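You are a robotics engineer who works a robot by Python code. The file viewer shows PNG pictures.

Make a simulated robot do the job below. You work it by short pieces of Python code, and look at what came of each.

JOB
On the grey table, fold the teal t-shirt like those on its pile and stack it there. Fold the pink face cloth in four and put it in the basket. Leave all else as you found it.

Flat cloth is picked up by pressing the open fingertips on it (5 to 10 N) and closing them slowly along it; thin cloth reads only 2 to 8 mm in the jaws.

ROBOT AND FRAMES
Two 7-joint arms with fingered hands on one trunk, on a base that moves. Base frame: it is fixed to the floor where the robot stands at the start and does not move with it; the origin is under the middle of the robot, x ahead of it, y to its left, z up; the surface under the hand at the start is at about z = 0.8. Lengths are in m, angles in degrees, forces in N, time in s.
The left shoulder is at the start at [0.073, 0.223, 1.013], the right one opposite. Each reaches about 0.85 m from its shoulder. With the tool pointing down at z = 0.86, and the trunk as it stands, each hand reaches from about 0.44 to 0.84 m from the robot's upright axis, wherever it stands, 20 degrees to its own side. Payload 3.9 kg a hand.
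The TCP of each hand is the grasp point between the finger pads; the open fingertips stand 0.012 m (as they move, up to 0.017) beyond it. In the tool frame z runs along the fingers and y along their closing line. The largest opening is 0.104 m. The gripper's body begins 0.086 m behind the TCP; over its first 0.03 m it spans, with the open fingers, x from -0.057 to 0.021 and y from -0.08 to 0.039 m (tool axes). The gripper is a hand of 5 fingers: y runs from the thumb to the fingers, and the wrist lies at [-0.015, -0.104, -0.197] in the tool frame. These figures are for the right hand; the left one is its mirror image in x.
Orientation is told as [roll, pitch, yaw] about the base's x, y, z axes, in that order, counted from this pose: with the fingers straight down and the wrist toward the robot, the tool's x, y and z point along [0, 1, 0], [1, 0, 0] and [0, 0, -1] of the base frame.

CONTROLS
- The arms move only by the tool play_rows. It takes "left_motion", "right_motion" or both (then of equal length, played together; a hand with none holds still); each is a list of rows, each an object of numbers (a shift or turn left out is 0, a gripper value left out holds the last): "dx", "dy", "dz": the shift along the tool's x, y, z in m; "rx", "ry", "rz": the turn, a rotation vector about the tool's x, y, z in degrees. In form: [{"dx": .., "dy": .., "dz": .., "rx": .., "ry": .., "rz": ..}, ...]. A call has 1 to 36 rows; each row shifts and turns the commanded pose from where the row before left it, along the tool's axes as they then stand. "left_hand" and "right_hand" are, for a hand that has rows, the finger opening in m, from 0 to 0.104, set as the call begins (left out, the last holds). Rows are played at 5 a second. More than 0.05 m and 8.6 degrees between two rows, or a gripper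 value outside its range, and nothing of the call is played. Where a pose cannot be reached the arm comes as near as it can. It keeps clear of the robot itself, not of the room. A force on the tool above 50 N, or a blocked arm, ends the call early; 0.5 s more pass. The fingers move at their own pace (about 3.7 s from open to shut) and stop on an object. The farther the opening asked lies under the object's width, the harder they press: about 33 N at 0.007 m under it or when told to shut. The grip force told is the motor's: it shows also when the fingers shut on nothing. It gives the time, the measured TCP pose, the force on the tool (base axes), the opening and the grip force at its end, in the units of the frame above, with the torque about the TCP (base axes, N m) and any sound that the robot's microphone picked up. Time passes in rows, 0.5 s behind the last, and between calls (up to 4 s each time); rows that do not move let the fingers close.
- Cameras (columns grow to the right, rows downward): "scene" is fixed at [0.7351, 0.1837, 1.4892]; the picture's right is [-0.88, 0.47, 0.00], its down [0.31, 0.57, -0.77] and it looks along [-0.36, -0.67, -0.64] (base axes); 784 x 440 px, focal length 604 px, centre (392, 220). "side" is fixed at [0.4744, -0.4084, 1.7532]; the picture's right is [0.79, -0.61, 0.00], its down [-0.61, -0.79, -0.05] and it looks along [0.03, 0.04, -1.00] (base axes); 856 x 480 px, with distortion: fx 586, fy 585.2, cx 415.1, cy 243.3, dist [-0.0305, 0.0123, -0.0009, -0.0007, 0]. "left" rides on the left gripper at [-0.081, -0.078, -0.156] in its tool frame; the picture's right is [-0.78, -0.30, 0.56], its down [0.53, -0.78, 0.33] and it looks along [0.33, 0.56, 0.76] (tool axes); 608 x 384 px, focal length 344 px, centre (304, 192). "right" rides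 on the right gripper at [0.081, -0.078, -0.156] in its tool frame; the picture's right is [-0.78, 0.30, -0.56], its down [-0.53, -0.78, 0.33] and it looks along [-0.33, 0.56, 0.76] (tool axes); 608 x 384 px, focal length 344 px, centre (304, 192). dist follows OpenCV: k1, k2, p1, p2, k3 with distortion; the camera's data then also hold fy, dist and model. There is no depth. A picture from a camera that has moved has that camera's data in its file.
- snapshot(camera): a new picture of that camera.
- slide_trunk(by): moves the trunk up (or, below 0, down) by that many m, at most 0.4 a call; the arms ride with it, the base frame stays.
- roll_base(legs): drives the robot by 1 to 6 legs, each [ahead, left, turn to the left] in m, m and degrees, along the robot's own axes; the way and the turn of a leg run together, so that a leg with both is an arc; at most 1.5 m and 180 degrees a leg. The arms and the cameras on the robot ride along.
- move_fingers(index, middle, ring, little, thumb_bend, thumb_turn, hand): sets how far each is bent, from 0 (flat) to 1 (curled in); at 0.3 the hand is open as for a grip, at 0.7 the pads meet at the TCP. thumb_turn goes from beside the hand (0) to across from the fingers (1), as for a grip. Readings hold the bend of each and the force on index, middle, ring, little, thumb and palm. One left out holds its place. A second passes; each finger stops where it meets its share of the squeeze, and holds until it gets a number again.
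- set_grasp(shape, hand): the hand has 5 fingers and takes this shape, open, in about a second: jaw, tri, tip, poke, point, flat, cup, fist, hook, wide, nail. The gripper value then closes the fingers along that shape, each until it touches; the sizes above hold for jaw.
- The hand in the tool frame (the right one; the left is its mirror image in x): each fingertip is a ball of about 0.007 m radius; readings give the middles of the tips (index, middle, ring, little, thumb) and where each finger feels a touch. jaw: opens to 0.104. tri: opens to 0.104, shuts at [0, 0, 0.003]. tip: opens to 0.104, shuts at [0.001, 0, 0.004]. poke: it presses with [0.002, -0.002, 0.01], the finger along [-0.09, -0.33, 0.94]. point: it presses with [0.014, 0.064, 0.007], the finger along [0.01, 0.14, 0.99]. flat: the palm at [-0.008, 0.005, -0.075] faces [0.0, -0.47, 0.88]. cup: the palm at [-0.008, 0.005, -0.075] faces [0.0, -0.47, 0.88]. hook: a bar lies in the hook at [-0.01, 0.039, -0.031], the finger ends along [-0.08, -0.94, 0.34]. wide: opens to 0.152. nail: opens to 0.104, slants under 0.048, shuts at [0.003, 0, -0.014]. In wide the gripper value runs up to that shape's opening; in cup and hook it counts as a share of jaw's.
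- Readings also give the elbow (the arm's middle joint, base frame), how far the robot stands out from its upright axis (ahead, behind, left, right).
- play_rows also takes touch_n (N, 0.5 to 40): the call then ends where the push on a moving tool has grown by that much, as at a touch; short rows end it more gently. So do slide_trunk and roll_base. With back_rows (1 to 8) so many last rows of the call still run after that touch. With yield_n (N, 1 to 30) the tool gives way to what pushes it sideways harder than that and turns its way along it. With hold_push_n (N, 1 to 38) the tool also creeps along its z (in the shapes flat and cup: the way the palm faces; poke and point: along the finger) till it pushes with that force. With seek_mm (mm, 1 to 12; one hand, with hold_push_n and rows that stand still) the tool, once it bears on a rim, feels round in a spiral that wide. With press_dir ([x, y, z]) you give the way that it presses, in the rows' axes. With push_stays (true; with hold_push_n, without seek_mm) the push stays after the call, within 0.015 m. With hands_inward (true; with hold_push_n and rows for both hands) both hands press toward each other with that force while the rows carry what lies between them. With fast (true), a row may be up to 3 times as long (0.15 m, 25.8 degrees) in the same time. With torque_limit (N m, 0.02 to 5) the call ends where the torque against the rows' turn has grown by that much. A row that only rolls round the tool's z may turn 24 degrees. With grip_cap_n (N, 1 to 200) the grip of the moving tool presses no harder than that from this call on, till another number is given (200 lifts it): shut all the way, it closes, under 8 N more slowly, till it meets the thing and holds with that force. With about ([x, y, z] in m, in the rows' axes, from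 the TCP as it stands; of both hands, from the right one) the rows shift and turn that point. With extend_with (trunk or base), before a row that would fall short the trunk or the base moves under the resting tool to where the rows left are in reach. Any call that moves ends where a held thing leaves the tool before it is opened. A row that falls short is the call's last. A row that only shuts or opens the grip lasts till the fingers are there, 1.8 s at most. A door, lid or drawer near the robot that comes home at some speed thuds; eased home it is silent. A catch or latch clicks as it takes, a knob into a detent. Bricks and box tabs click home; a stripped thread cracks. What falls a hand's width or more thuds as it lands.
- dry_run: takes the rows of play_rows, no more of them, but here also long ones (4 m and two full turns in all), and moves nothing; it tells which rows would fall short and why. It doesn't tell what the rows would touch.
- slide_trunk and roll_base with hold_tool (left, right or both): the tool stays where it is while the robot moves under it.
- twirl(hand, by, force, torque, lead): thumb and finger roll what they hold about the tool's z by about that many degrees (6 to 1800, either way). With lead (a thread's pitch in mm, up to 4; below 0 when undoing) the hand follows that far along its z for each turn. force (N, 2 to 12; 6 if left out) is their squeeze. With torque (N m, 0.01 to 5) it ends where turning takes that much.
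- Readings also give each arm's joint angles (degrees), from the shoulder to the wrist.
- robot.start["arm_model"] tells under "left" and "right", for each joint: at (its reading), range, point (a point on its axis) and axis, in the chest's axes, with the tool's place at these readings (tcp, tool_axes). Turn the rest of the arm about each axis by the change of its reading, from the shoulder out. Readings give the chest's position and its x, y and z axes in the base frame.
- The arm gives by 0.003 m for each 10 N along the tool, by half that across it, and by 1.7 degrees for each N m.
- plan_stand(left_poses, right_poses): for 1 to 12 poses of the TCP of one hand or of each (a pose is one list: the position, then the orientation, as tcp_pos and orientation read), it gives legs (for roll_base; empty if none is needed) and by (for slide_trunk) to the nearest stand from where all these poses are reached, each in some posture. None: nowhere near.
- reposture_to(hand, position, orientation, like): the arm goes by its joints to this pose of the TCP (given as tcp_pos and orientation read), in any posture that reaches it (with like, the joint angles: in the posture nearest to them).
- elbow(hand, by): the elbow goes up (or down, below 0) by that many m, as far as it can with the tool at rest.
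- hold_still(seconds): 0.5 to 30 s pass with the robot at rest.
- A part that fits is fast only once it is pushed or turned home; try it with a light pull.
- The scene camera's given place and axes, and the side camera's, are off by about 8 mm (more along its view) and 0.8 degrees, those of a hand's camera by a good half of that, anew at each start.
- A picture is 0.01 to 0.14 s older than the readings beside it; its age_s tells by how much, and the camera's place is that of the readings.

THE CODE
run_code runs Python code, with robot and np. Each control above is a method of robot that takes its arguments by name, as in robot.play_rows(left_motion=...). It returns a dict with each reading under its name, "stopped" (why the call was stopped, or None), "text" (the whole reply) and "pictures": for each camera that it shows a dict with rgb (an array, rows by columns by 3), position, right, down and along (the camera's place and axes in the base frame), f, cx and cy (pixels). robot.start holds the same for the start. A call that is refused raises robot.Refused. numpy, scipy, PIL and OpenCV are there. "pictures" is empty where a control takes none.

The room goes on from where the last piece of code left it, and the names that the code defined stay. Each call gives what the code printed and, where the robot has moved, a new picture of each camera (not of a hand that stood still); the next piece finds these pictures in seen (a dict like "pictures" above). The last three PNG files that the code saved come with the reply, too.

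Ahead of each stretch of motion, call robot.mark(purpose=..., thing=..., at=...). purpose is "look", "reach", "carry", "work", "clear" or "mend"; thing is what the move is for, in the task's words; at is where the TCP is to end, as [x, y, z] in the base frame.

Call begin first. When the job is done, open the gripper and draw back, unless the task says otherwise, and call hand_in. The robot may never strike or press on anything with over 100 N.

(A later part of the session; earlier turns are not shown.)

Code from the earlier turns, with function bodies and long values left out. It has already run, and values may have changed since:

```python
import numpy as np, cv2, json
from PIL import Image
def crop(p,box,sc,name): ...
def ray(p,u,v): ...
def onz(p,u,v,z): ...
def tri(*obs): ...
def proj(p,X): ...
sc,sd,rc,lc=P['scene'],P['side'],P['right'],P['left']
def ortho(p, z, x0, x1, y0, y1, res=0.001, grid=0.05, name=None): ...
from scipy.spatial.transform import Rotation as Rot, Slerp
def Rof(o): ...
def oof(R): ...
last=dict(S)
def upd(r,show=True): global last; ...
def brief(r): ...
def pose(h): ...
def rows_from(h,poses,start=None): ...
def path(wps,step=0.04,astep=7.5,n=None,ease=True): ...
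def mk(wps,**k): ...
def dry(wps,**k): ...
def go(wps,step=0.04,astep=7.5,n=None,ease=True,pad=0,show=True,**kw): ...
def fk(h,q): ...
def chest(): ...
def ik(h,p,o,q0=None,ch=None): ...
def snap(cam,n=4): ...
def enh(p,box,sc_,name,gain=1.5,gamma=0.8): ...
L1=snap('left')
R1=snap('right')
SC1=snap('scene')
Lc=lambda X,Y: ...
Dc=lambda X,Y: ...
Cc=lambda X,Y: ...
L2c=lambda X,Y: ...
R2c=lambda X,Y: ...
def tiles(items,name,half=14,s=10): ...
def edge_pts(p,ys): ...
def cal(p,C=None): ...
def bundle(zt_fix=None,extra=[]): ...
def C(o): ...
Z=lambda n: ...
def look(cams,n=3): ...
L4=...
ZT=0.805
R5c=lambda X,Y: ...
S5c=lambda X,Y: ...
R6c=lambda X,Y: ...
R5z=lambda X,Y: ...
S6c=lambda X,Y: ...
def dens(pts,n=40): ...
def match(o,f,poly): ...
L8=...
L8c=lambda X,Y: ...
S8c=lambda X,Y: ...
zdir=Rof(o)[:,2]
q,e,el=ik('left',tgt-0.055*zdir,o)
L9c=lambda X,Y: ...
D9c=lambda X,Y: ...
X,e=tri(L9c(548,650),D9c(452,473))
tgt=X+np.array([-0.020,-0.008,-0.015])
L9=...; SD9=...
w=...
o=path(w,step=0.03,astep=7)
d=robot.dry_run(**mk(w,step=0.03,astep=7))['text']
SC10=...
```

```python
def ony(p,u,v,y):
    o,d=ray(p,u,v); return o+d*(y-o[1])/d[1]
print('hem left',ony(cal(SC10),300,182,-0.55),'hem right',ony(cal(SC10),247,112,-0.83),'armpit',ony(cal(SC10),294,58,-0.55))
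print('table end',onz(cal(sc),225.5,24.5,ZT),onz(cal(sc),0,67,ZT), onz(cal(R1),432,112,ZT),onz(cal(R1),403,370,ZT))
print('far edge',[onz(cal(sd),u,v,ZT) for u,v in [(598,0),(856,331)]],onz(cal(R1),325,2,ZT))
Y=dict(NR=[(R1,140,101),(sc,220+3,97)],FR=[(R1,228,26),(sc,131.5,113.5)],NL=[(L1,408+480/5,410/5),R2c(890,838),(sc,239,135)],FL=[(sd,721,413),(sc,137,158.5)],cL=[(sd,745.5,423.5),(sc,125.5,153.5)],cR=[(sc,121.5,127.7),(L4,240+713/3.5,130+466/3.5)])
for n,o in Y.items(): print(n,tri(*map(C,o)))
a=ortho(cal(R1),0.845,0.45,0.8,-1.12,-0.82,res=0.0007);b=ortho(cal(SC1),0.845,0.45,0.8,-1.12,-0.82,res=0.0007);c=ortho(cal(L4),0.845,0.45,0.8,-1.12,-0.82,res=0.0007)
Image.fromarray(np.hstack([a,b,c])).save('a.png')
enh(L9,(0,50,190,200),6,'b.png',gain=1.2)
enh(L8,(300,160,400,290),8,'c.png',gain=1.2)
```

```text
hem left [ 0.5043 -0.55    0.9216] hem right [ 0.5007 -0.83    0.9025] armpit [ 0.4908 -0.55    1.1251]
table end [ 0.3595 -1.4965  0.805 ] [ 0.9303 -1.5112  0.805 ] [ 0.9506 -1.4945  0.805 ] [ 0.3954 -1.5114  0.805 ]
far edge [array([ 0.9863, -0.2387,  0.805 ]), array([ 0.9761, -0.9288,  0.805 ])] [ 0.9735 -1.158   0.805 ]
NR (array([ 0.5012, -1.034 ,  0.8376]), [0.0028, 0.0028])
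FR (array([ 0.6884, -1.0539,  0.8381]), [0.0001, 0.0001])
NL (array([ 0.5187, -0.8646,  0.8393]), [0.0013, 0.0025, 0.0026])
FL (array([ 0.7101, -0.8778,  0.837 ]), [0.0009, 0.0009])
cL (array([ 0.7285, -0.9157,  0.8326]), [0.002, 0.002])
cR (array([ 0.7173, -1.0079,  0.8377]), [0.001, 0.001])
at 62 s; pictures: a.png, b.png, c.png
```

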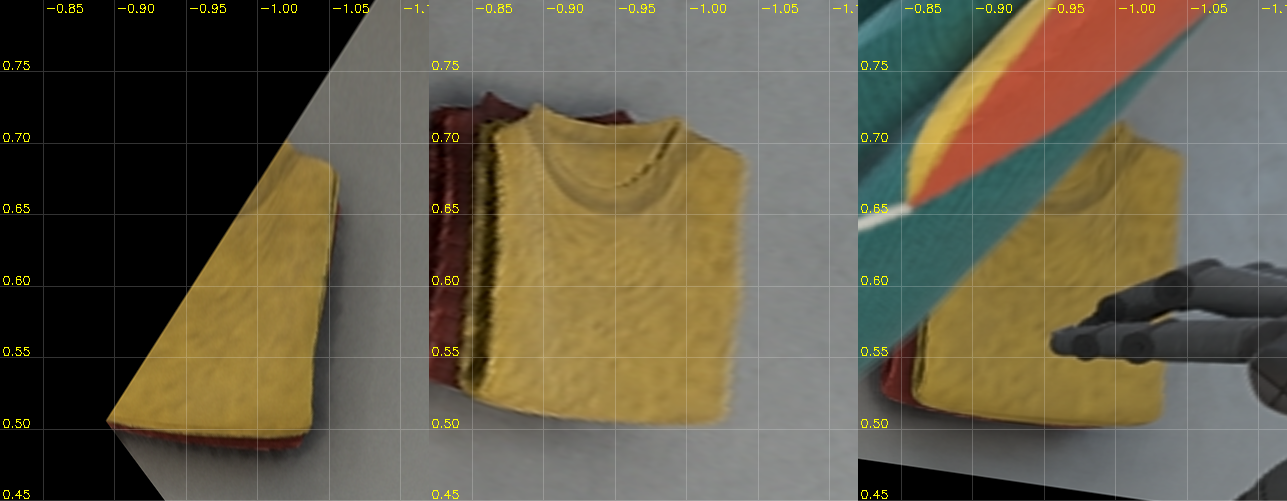

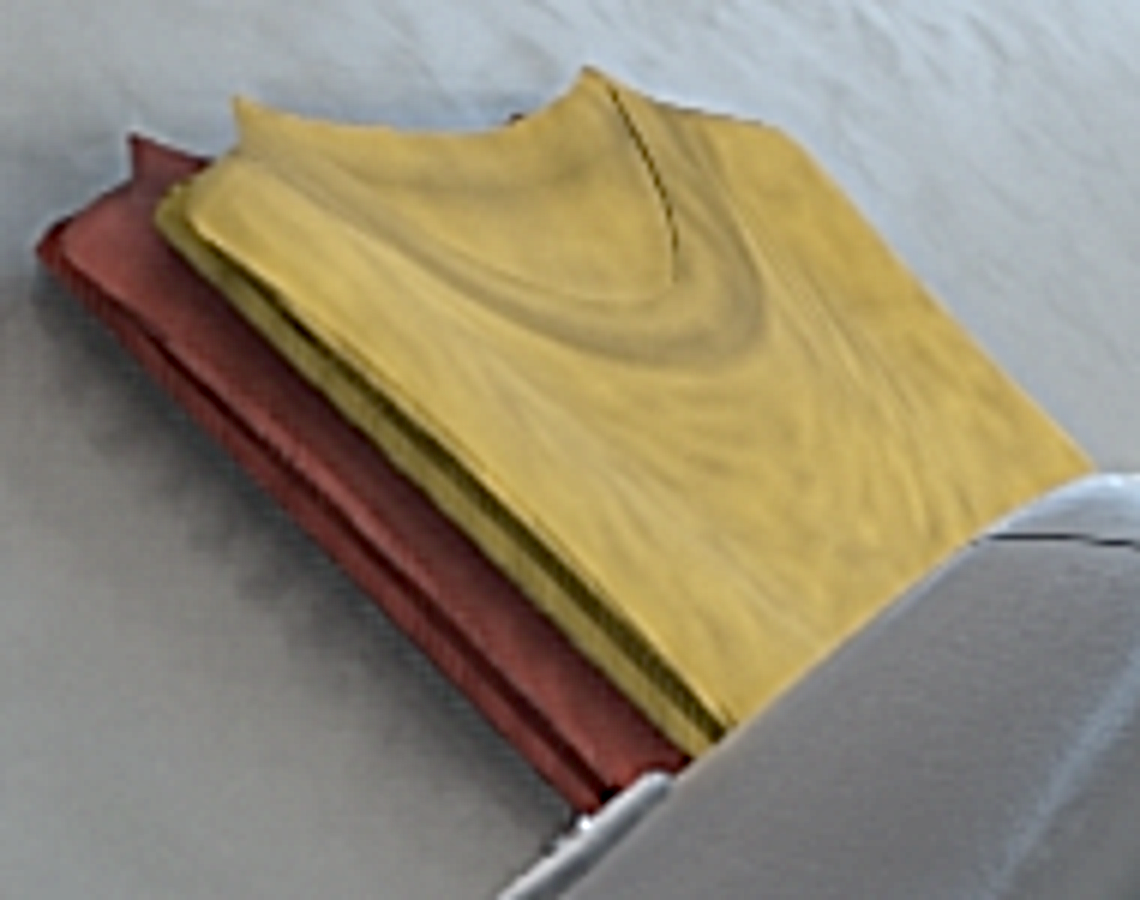

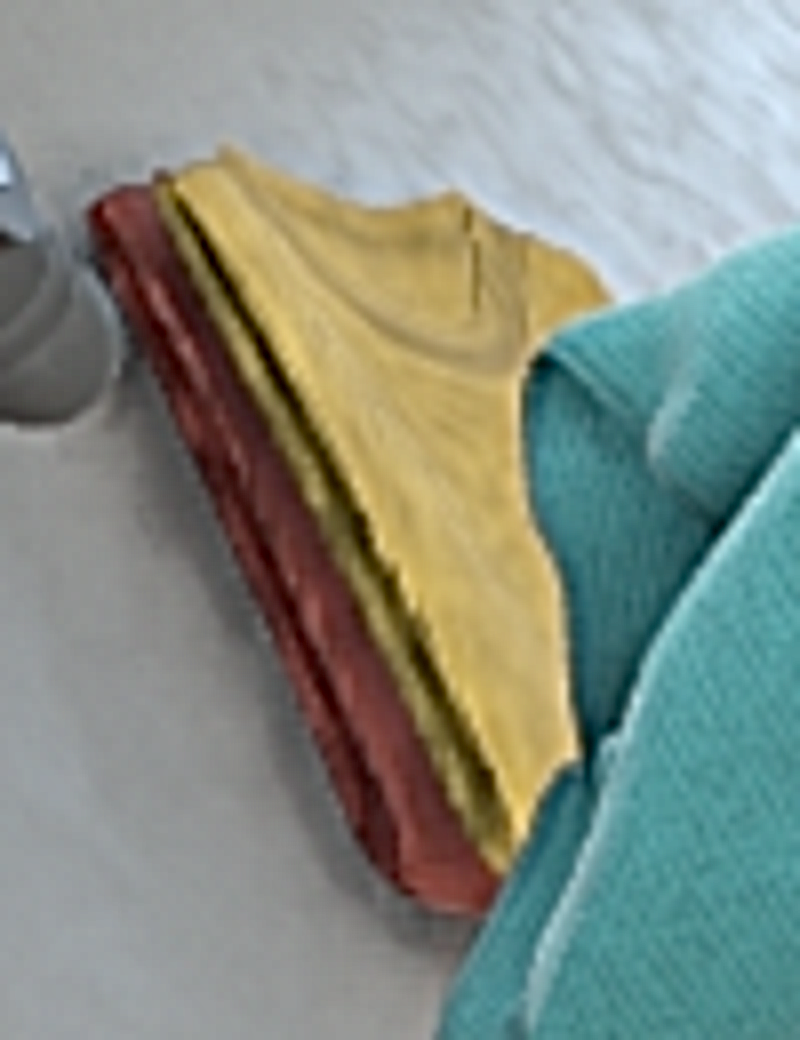

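```python
def chest_at(bx,by,hd=0,ch=None):
    cp,cR=ch or chest(); x,y,h=last['robot x, y, heading']; A=Rot.from_euler('z',hd-h,degrees=True).as_matrix()
    return A@(cp-[x,y,0])+[bx,by,0],A@cR
for bx in (0.0,0.04):
  for p,o in [((0.86,-1.147,1.15),(-28,-50,0)),((0.82,-1.147,1.15),(-28,-50,0)),((0.66,-1.147,1.0),(-28,-42,0)),((0.48,-1.147,0.835),(-28,-35,0)),((0.46,-1.147,0.835),(-28,-25,0)),((0.46,-1.147,0.835),(-35,-30,0))]:
    q,e,el=ik('left',p,o,ch=chest_at(bx,-1.28)); print(bx,p,o,q.round(0),round(e,2),el)
ps=lambda s:[[0.86,-1.28+0.133*s,1.15,-28*s,-50,0],[0.66,-1.28+0.133*s,1.0,-28*s,-42,0],[0.47,-1.28+0.133*s,0.835,-28*s,-35,0]]
print(robot.plan_stand(left_poses=ps(1),right_poses=ps(-1))['text'])
```

```text
0.0 (0.86, -1.147, 1.15) (-28, -50, 0) [110.  16. -60.  36.  81. -24.   5.] 0.0 [ 0.3914 -0.9793  1.0622]
0.0 (0.82, -1.147, 1.15) (-28, -50, 0) [110.  27. -68.  57.  64. -25.  34.] 0.0 [ 0.3734 -0.9228  1.0564]
0.0 (0.66, -1.147, 1.0) (-28, -42, 0) [ 87.  50. -61. 109.  30. -42.  72.] 0.0 [ 0.2939 -0.8145  0.9581]
0.0 (0.48, -1.147, 0.835) (-28, -35, 0) [ 67.  68. -78. 142.  -9. -51. 105.] 0.0 [ 0.1935 -0.7576  0.9328]
0.0 (0.46, -1.147, 0.835) (-28, -25, 0) [ 79.  70. -82. 142.  12. -49. 101.] 1.16 [ 0.1975 -0.7533  0.9598]
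0.0 (0.46, -1.147, 0.835) (-35, -30, 0) [ 68.  73. -79. 142.  -6. -41. 111.] 0.32 [ 0.1714 -0.7458  0.9502]
0.04 (0.86, -1.147, 1.15) (-28, -50, 0) [110.  27. -68.  57.  64. -25.  34.] 0.0 [ 0.4134 -0.9228  1.0564]
0.04 (0.82, -1.147, 1.15) (-28, -50, 0) [108.  33. -66.  71.  52. -30.  47.] 0.0 [ 0.3984 -0.89    1.0442]
0.04 (0.66, -1.147, 1.0) (-28, -42, 0) [ 86.  54. -61. 118.  28. -46.  77.] 0.0 [ 0.3152 -0.7978  0.9621]
0.04 (0.48, -1.147, 0.835) (-28, -35, 0) [  85.   73. -102.  142.  -24.  -45.  122.] 2.93 [ 0.225  -0.7468  0.971 ]
0.04 (0.46, -1.147, 0.835) (-28, -25, 0) [ 83.  75. -90. 142.  11. -38. 102.] 4.17 [ 0.2131 -0.7421  0.9773]
0.04 (0.46, -1.147, 0.835) (-35, -30, 0) [ 82.  78. -99. 142. -22. -32. 128.] 3.04 [ 0.1943 -0.7367  0.9783]
legs: [[0.225, -0.375, 0.0]]
by: 0.2
at 66 s; pictures: scene, side
```

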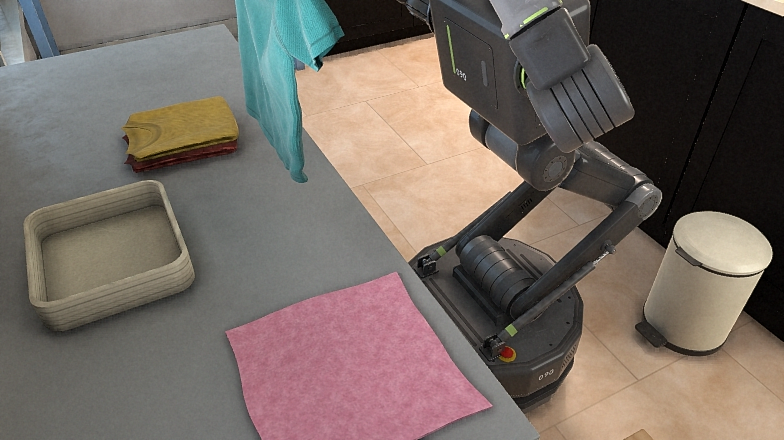

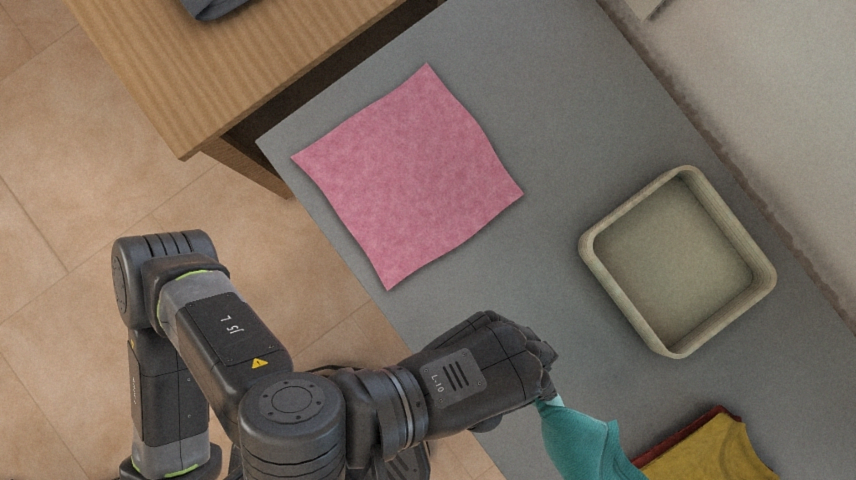

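```python
robot.mark(purpose="carry",thing="teal t-shirt, to the free part of the table",at=[0.54,-1.147,1.24])
r=upd(robot.roll_base(legs=[[0.048,-0.582,0]]))
print(r['robot x, y, heading'])
r=upd(robot.slide_trunk(by=0.10,hold_tool='both'))
print(r['robot x, y, heading'],r['chest position'],r['chest axes'],r['stands out'])
for p,o in [((0.86,-1.147,1.15),(-28,-50,0)),((0.84,-1.147,1.15),(-28,-55,0)),((0.66,-1.147,1.0),(-28,-42,0)),((0.48,-1.147,0.835),(-28,-35,0)),((0.44,-1.147,0.835),(-28,-35,0))]:
    q,e,el=ik('left',p,o); print(p,o,q.round(0),round(e,2),el)
```

```text
t 70.0 stopped: None
  left [0.5433, -1.1166, 1.2397] [-28.3, -19.7, 0.9] F [-0.6, -0.2, -0.2] gap 0.0 grip 33.1 ff [0.1, 0.1, 0.2, 0.0, 0.1, 0.0] q [131.7, 43.0, -59.2, 95.1, 84.1, -83.7, 62.5]
  right [0.5458, -1.3829, 1.2401] [27.9, -20.2, 0.7] F [-0.5, 0.2, -0.1] gap 0.0 grip 33.1 ff [0.1, 0.0, 0.0, 0.0, 0.0, 0.1] q [138.1, 45.7, -68.3, 95.9, 87.9, -79.0, 63.2]
[0.0266, -1.2553, 1.0]
t 72.4 stopped: None
  left [0.544, -1.1158, 1.2392] [-28.3, -19.7, 0.9] F [-0.5, -0.2, -0.2] gap 0.0 grip 33.2 ff [0.1, 0.0, 0.0, 0.1, 0.1, 0.0] q [112.5, 50.4, -66.4, 106.7, 76.9, -69.9, 66.4]
  right [0.5458, -1.3825, 1.2393] [27.9, -20.2, 0.7] F [0.5, -0.1, -0.4] gap 0.0 grip 32.7 ff [0.0, 0.1, 0.0, 0.0, 0.0, 0.0] q [120.0, 52.6, -75.8, 107.8, 79.1, -65.4, 68.2]
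[0.0267, -1.2554, 1.0] [0.0214, -1.257, 1.1254] [[0.9963, 0.0182, -0.0838], [-0.0183, 0.9998, 0.0001], [0.0838, 0.0015, 0.9965]] [0.55, 0.4, 0.54, 0.54]
(0.86, -1.147, 1.15) (-28, -50, 0) [ 92.  14. -64.  36.  84. -13.   2.] 0.0 [ 0.3776 -0.9653  1.1171]
(0.84, -1.147, 1.15) (-28, -55, 0) [ 90.  20. -69.  50.  45.  -8.  44.] 0.0 [ 0.3674 -0.929   1.1033]
(0.66, -1.147, 1.0) (-28, -42, 0) [ 62.  42. -59. 104.  11. -35.  77.] 0.0 [ 0.2723 -0.8197  0.995 ]
(0.48, -1.147, 0.835) (-28, -35, 0) [ 44.  56. -79. 126. -31. -46. 113.] 0.0 [ 0.1813 -0.7681  0.9713]
(0.44, -1.147, 0.835) (-28, -35, 0) [ 48.  59. -89. 132. -37. -53. 118.] 0.0 [ 0.1782 -0.7586  0.9864]
at 72 s; pictures: scene, right, left, side
```

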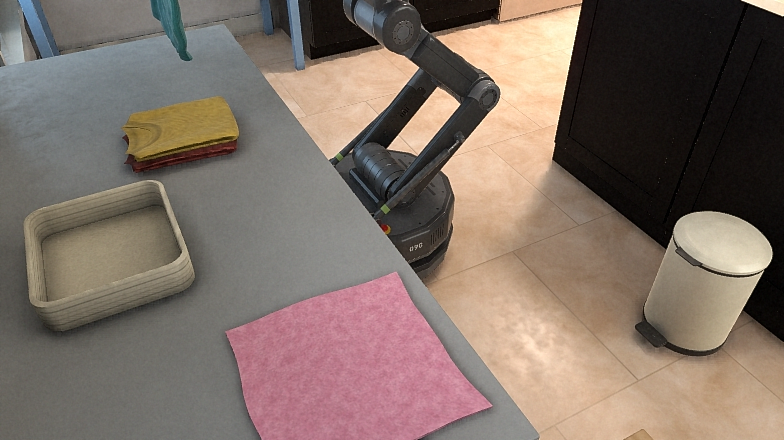

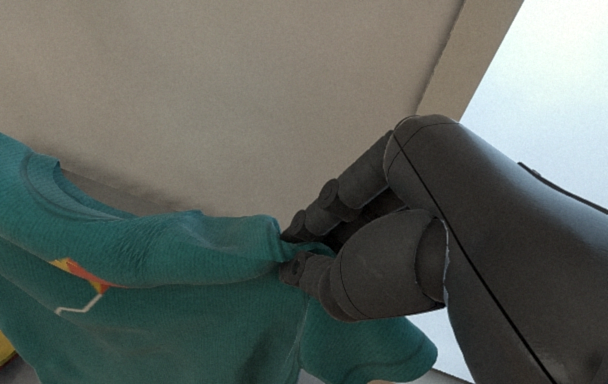

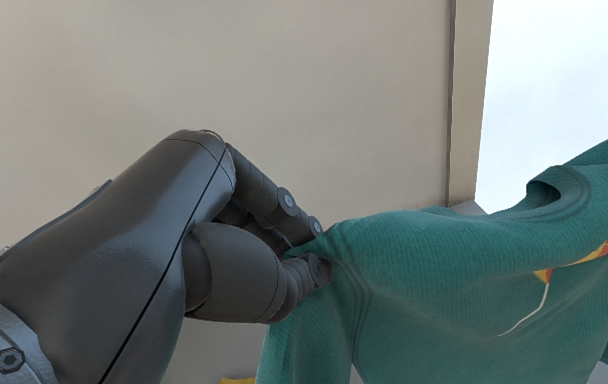

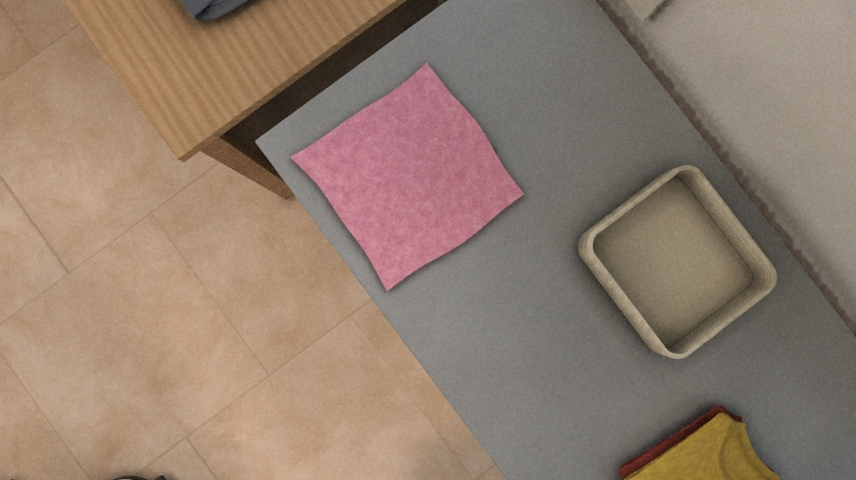

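```python
YC=-1.285
def both(L,half=0.133,roll=28,yc=None):
    yc=YC if yc is None else yc
    return {'left':[((x,yc+half,z),(-roll,pt,0)) for x,z,pt in L],'right':[((x,yc-half,z),(roll,pt,0)) for x,z,pt in L]}
w1=both([(0.72,1.215,-32),(0.84,1.165,-42)])
w2=both([(0.825,1.125,-42),(0.67,0.98,-40),(0.53,0.862,-37),(0.445,0.836,-35)])
wa={h:w1[h]+w2[h] for h in w1}
d=robot.dry_run(**mk(wa))['text']; print(d[:300])
if d.startswith('every'):
    robot.mark(purpose="work",thing="teal t-shirt, lay flat face down",at=[0.445,YC+0.133,0.836])
    r=go(w1,step=0.035)
```

```text
every row is in reach
left fingertips at the last pose, as now bent (base frame): [[0.45, -1.161, 0.838], [0.449, -1.144, 0.829], [0.452, -1.129, 0.825], [0.452, -1.109, 0.83], [0.441, -1.154, 0.831]]
right fingertips at the last pose, as now bent (base frame): [[0.45, -1.409, 0.838], [0.452, -1.426
t 76.4 stopped: None
  left [0.8393, -1.1531, 1.1662] [-28.2, -42.1, 0.4] F [-0.5, -0.2, -0.4] gap 0.0 grip 33.0 ff [0.0, 0.1, 0.0, 0.0, 0.1, 0.1] q [96.5, 17.6, -69.2, 44.4, 70.2, -22.9, 25.9]
  right [0.8401, -1.4179, 1.1663] [27.7, -42.2, 0.1] F [0.1, 0.2, -0.2] gap 0.0 grip 33.1 ff [0.0, 0.1, 0.0, 0.0, 0.1, 0.0] q [97.8, 27.2, -73.5, 47.5, 84.2, -21.9, 15.9]
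at 76 s; pictures: scene, right, left, side
```

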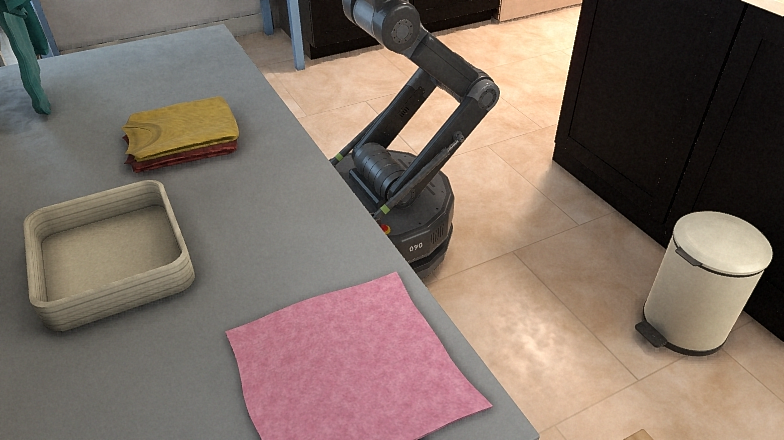

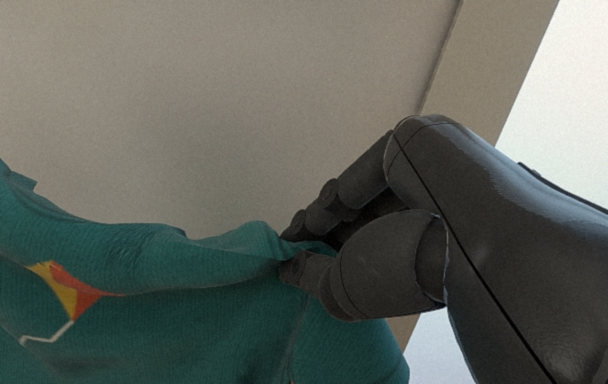

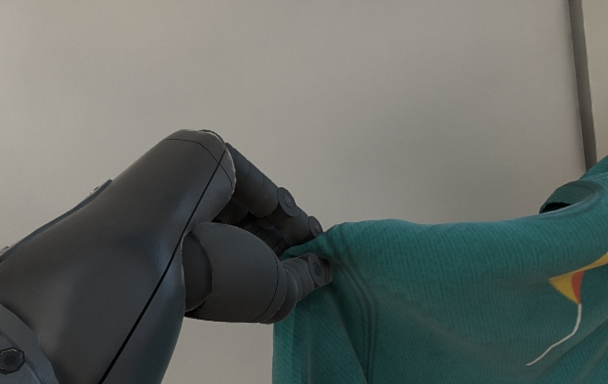

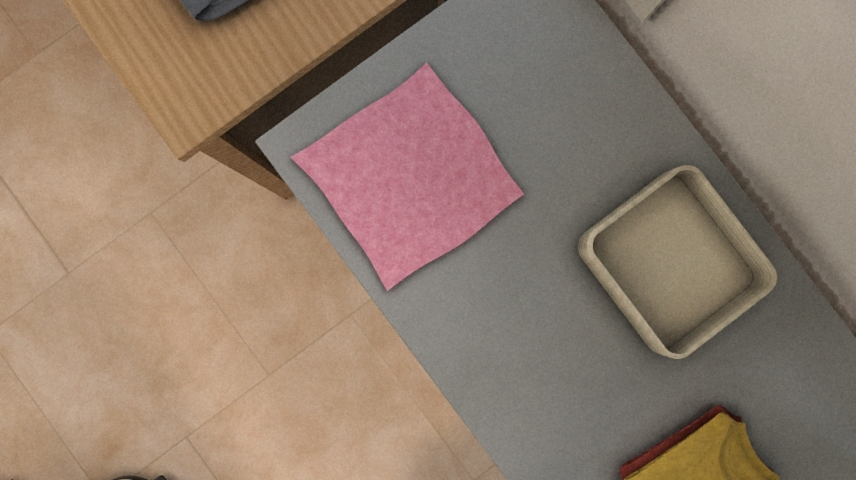

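```python
w2=both([(0.82,1.125,-38),(0.665,0.985,-30),(0.53,0.868,-28),(0.445,0.838,-32)],half=0.131)
r=go(w2,step=0.028)
L11,R11,SC11=look(['left','right','scene'],2)
enh(SC11,(0,10,250,130),5,'b.png',gain=1.2)
```

```text
t 83.4 stopped: None
  left [0.4452, -1.1506, 0.8376] [-28.0, -31.9, -0.4] F [-0.7, -0.2, -0.2] gap 0.0 grip 33.5 ff [0.1, 0.1, 0.0, 0.0, 0.0, 0.1] q [26.6, 55.4, -61.2, 132.5, -23.0, -45.3, 98.1]
  right [0.4448, -1.4156, 0.8383] [28.4, -31.9, 0.0] F [-0.2, 0.0, -0.2] gap 0.0 grip 33.3 ff [0.0, 0.0, 0.1, 0.0, 0.1, 0.0] q [21.7, 68.3, -57.4, 133.2, -30.1, -38.5, 112.1]
at 84 s; pictures: scene, right, left, side, b.png
```

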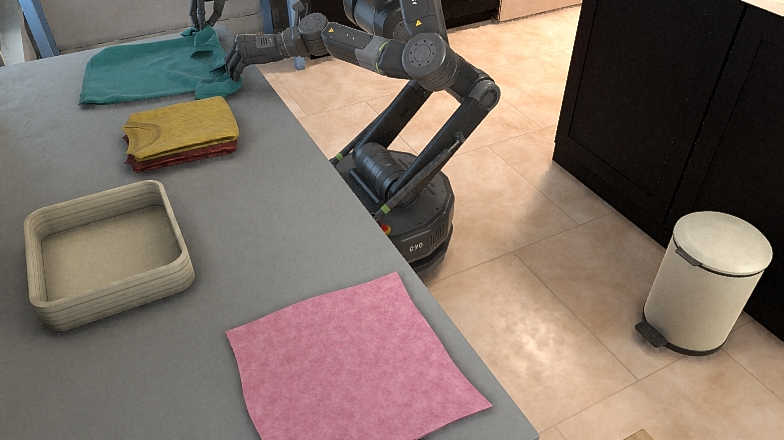

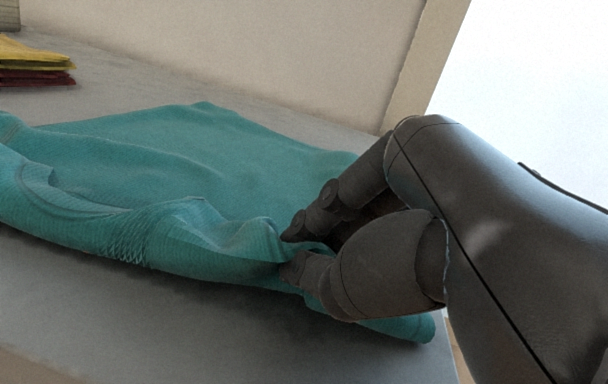

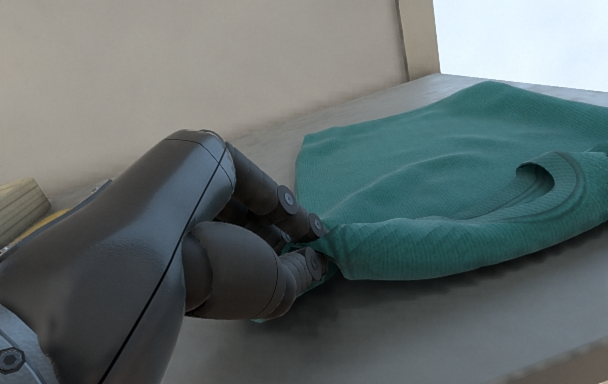

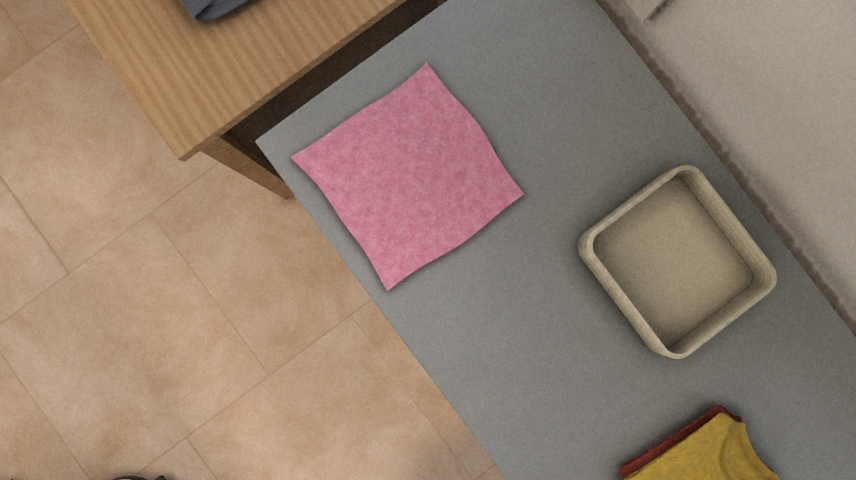

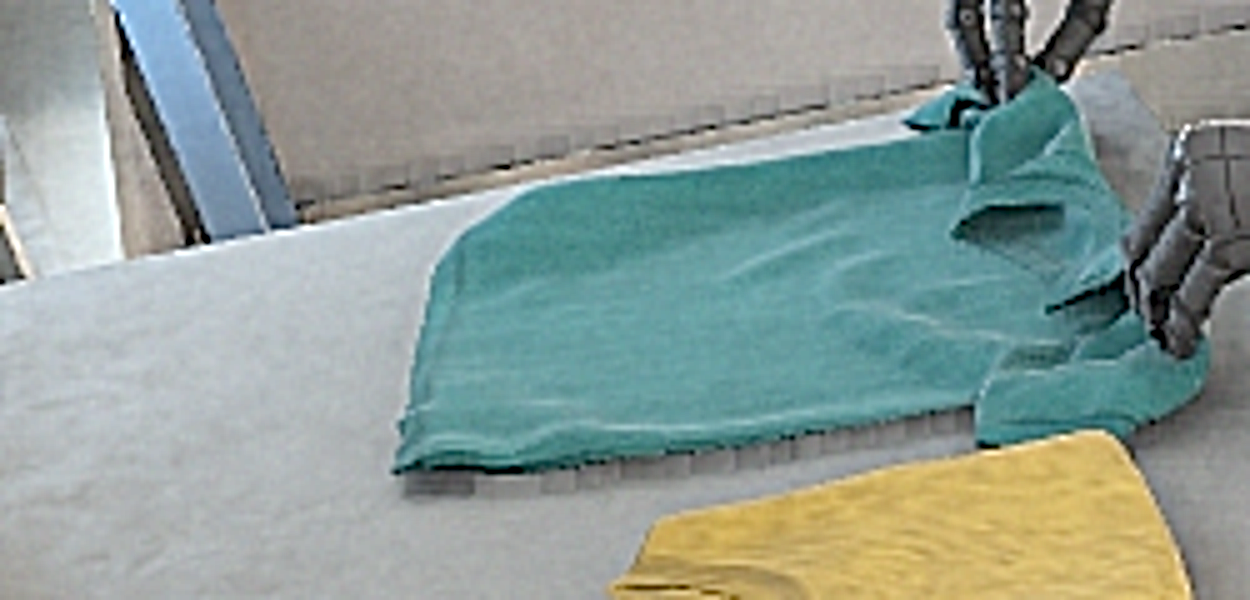

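```python
robot.mark(purpose="clear",thing="teal t-shirt",at=[0.52,YC+0.19,1.03])
r=upd(robot.play_rows(left_motion=Z(3),right_motion=Z(3),left_hand=0.035,right_hand=0.035),False)
w={'left':[((0.422,YC+0.15,0.872),(-26,-30,0)),((0.44,YC+0.175,0.96),(-12,-12,0)),((0.53,YC+0.19,1.04),(0,5,0))],
   'right':[((0.422,YC-0.15,0.872),(26,-30,0)),((0.44,YC-0.175,0.96),(12,-12,0)),((0.53,YC-0.19,1.04),(0,5,0))]}
r=go(w,step=0.03)
L12,R12,SC12=look(['left','right','scene'],3)
def maps(ps,box,z=0.81,res=0.001,name='a.png',gain=1.4,grid=0.05):
    Image.fromarray(np.clip(np.hstack([ortho(cal(p),z,*box,res=res,grid=grid) for p in ps])*gain,0,255).astype(np.uint8)).save(name)
BOX=(0.33,0.9,-1.56,-1.0)
maps([L12,R12],BOX,res=0.0008); maps([SC12],BOX,name='b.png')
```

```text
t 86.8 stopped: None
  left [0.4245, -1.1301, 0.8877] [-23.3, -26.8, -0.3] F [-0.5, -0.1, 0.2] gap 0.0363 grip 0.0 ff [0.0, 0.1, 0.0, 0.0, 0.0, 0.1] q [34.5, 60.7, -59.4, 144.0, -4.0, -58.5, 89.5]
  right [0.4242, -1.4401, 0.8861] [23.4, -26.9, 0.6] F [0.0, 0.0, 0.2] gap 0.0357 grip 0.0 ff [0.0, 0.0, 0.0, 0.0, 0.0, 0.1] q [28.5, 78.4, -55.7, 143.9, -8.8, -44.8, 102.1]
at 87 s; pictures: scene, right, left, side, a.png, b.png
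```

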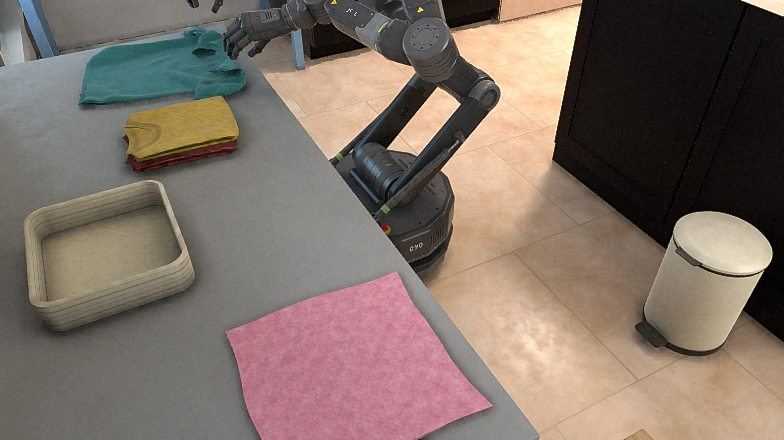

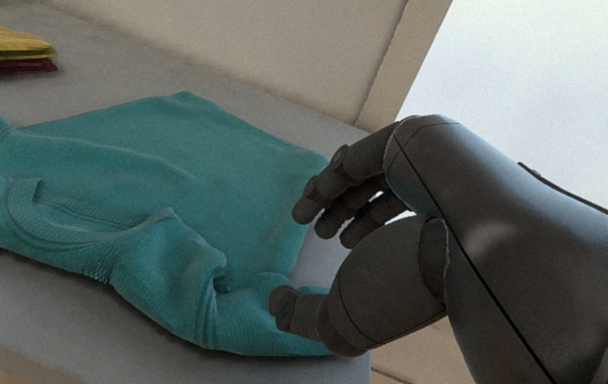

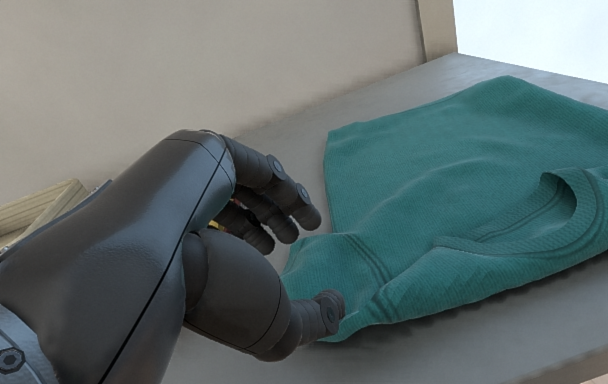

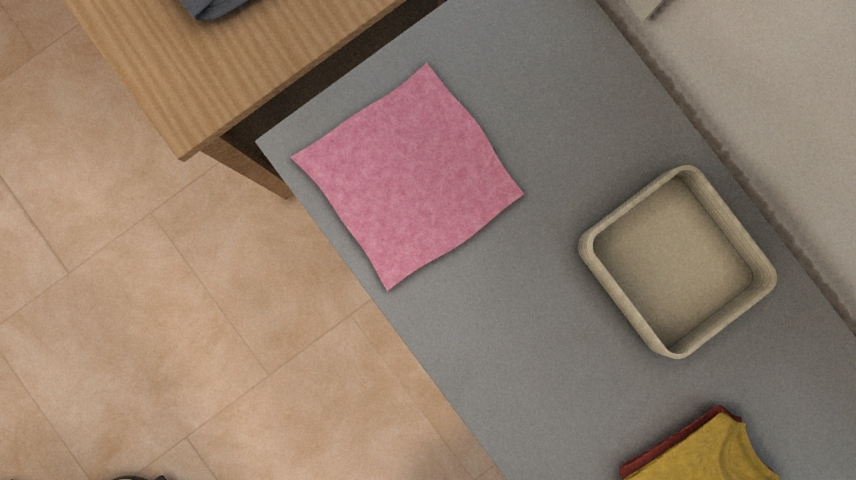

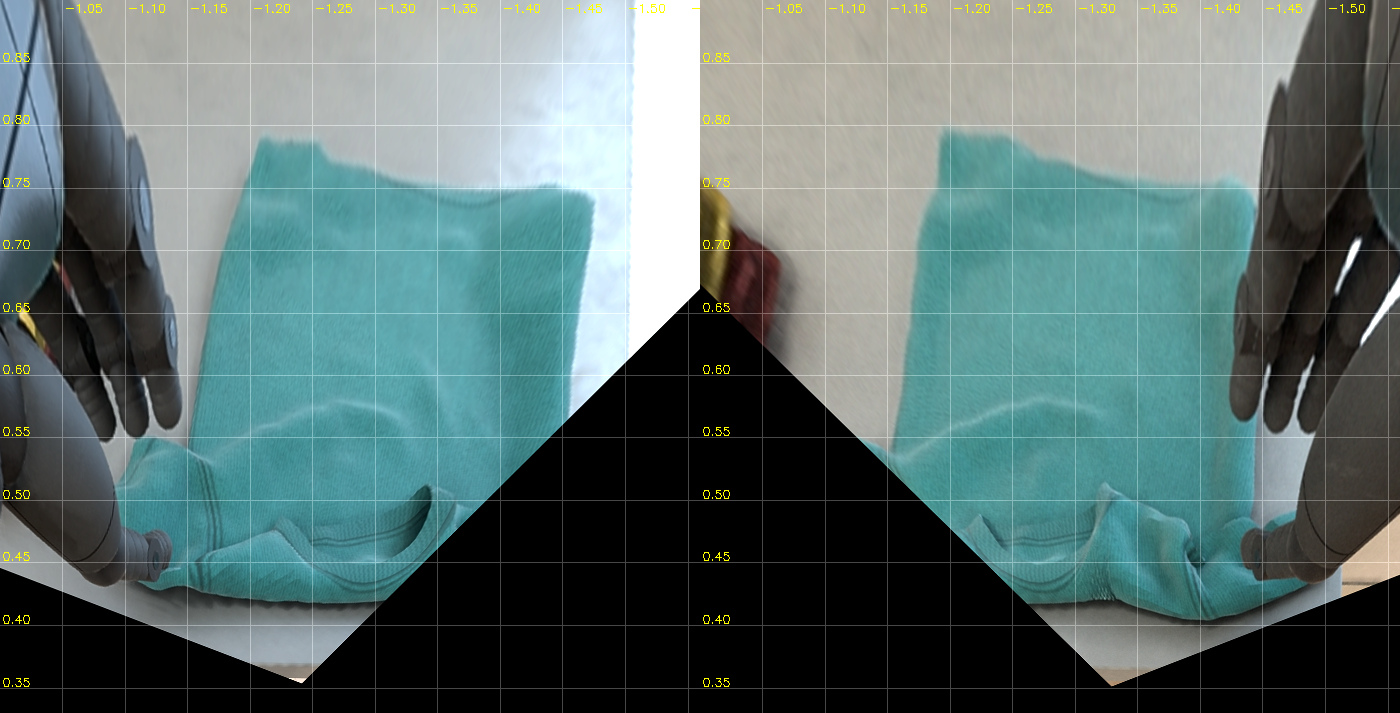

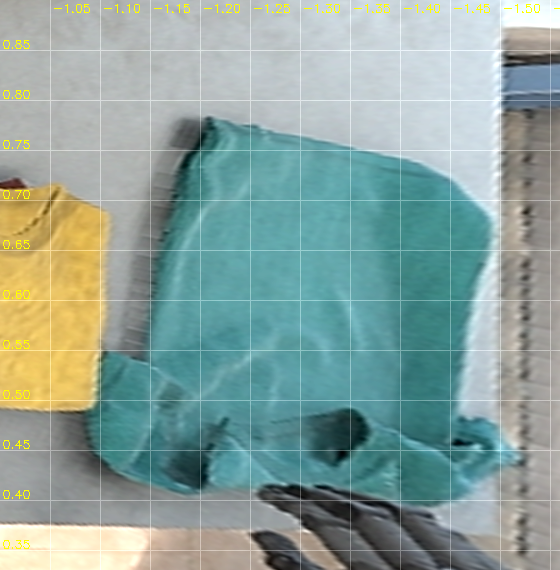

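```python
print(r['text'][-400:])
w={'left':[((0.47,YC+0.17,0.95),(-12,-12,0)),((0.55,YC+0.17,1.03),(0,8,-5))],
   'right':[((0.47,YC-0.17,0.95),(12,-12,0)),((0.55,YC-0.19,1.03),(0,8,5))]}
d=robot.dry_run(**mk(w,step=0.03))['text']; print(d[:300])
if d.startswith('every'):
    r=go(w,step=0.03)
    L12,R12,SC12=look(['left','right','scene'],3)
    maps([L12,R12],BOX,res=0.0008)
```

```text
nd 4.0 degrees)
left joints allow a turn about the tool's z of: [310.0, 0.0]
right joints allow a turn about the tool's z of: [0.0, -280.0]
trunk travel left (down, up): [-0.242, 0.149]
robot x, y, heading: [0.0267, -1.2554, 1.0]
stands out: [0.45, 0.4, 0.57, 0.61]
chest position: [0.0194, -1.2574, 1.1257]
chest axes: [[0.9965, 0.0182, -0.0819], [-0.0183, 0.9998, 0.0003], [0.0818, 0.0012, 0.9966]]
every row is in reach
left fingertips at the last pose, as now bent (base frame): [[0.573, -1.123, 1.022], [0.575, -1.107, 1.022], [0.577, -1.09, 1.026], [0.582, -1.075, 1.038], [0.524, -1.113, 1.03]]
right fingertips at the last pose, as now bent (base frame): [[0.574, -1.467, 1.023], [0.575, -1.48
t 89.4 stopped: None
  left [0.5516, -1.1151, 1.0291] [0.0, 8.2, -5.1] F [-0.1, -0.6, 0.3] gap 0.0363 grip 0.1 ff [0.0, 0.0, 0.0, 0.0, 0.1, 0.0] q [86.5, 32.4, -57.1, 99.0, 62.4, -101.5, 48.9]
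  right [0.55, -1.4756, 1.0298] [0.1, 8.2, 4.8] F [0.0, 0.1, 0.1] gap 0.0356 grip 0.1 ff [0.0, 0.0, 0.0, 0.0, 0.0, 0.0] q [84.9, 46.3, -54.6, 102.1, 67.2, -98.7, 42.5]
at 89 s; pictures: scene, right, left, side, a.png
```

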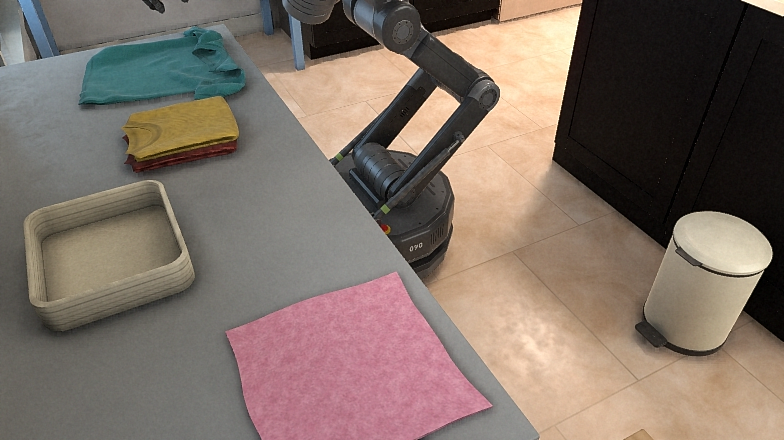

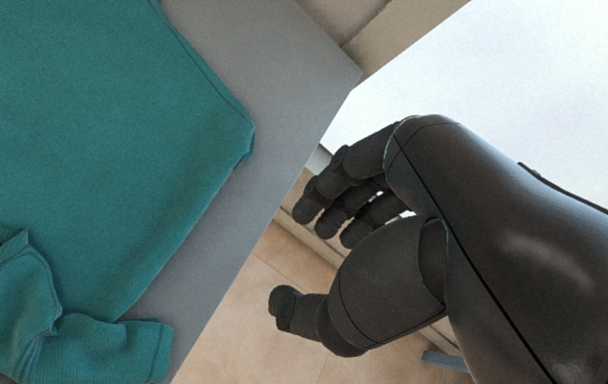

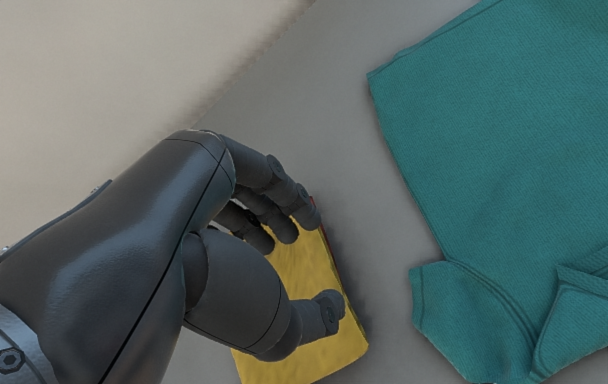

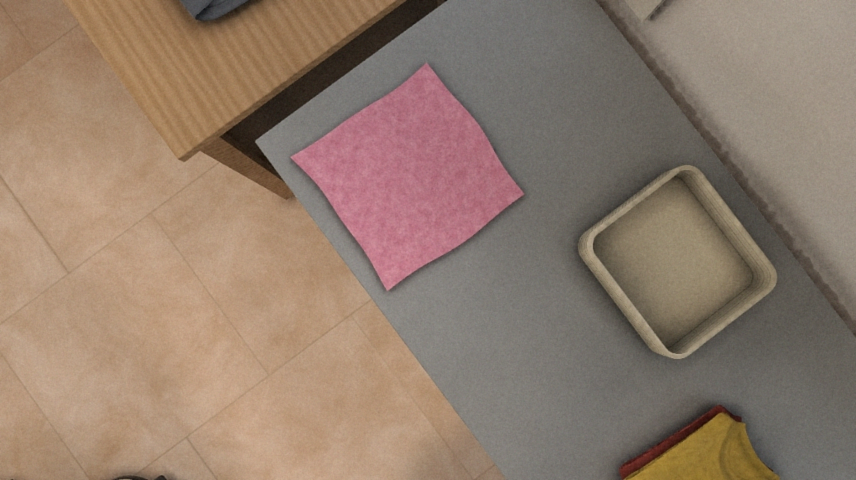

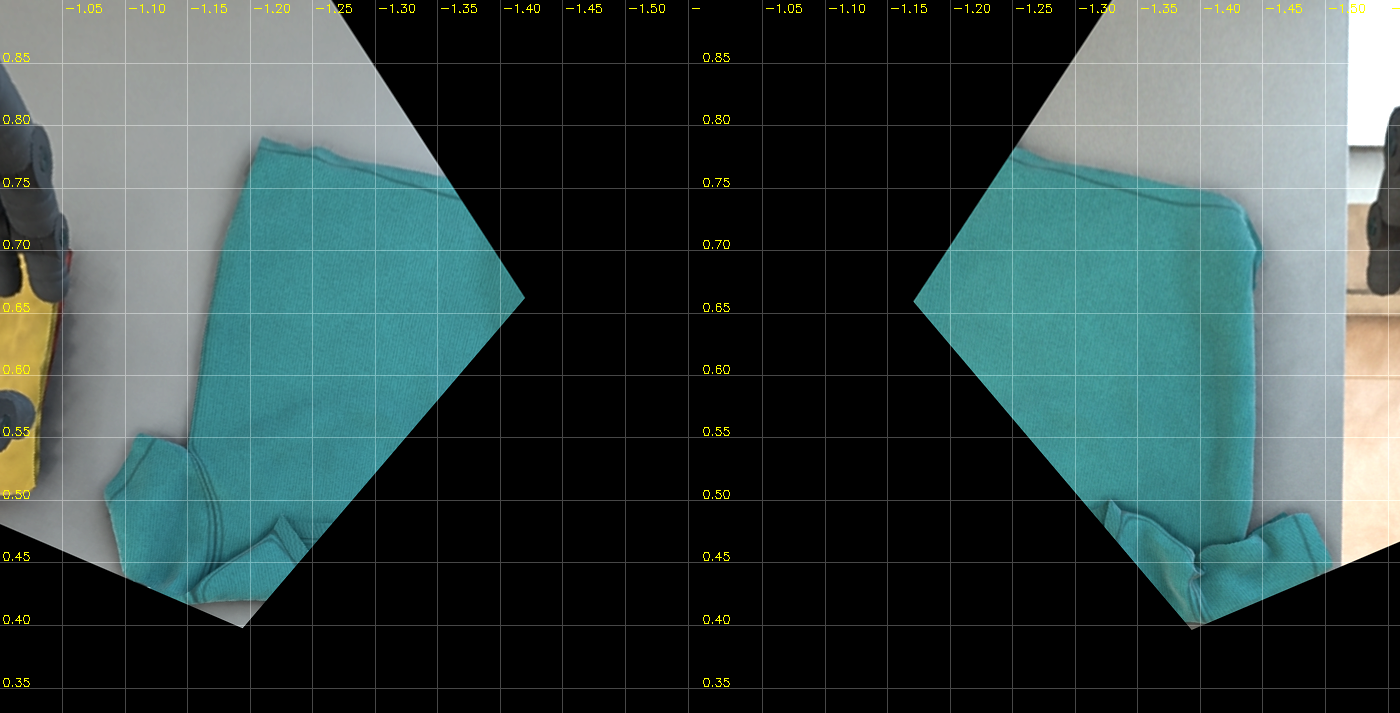

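```python
enh(R12,(0,60,300,384),4,'a.png',gain=1.7)
enh(L12,(350,0,608,384),3.2,'b.png',gain=1.7)
enh(SC12,(60,15,260,115),7,'c.png',gain=1.4)
```

```text
at 89 s; pictures: a.png, b.png, c.png
```

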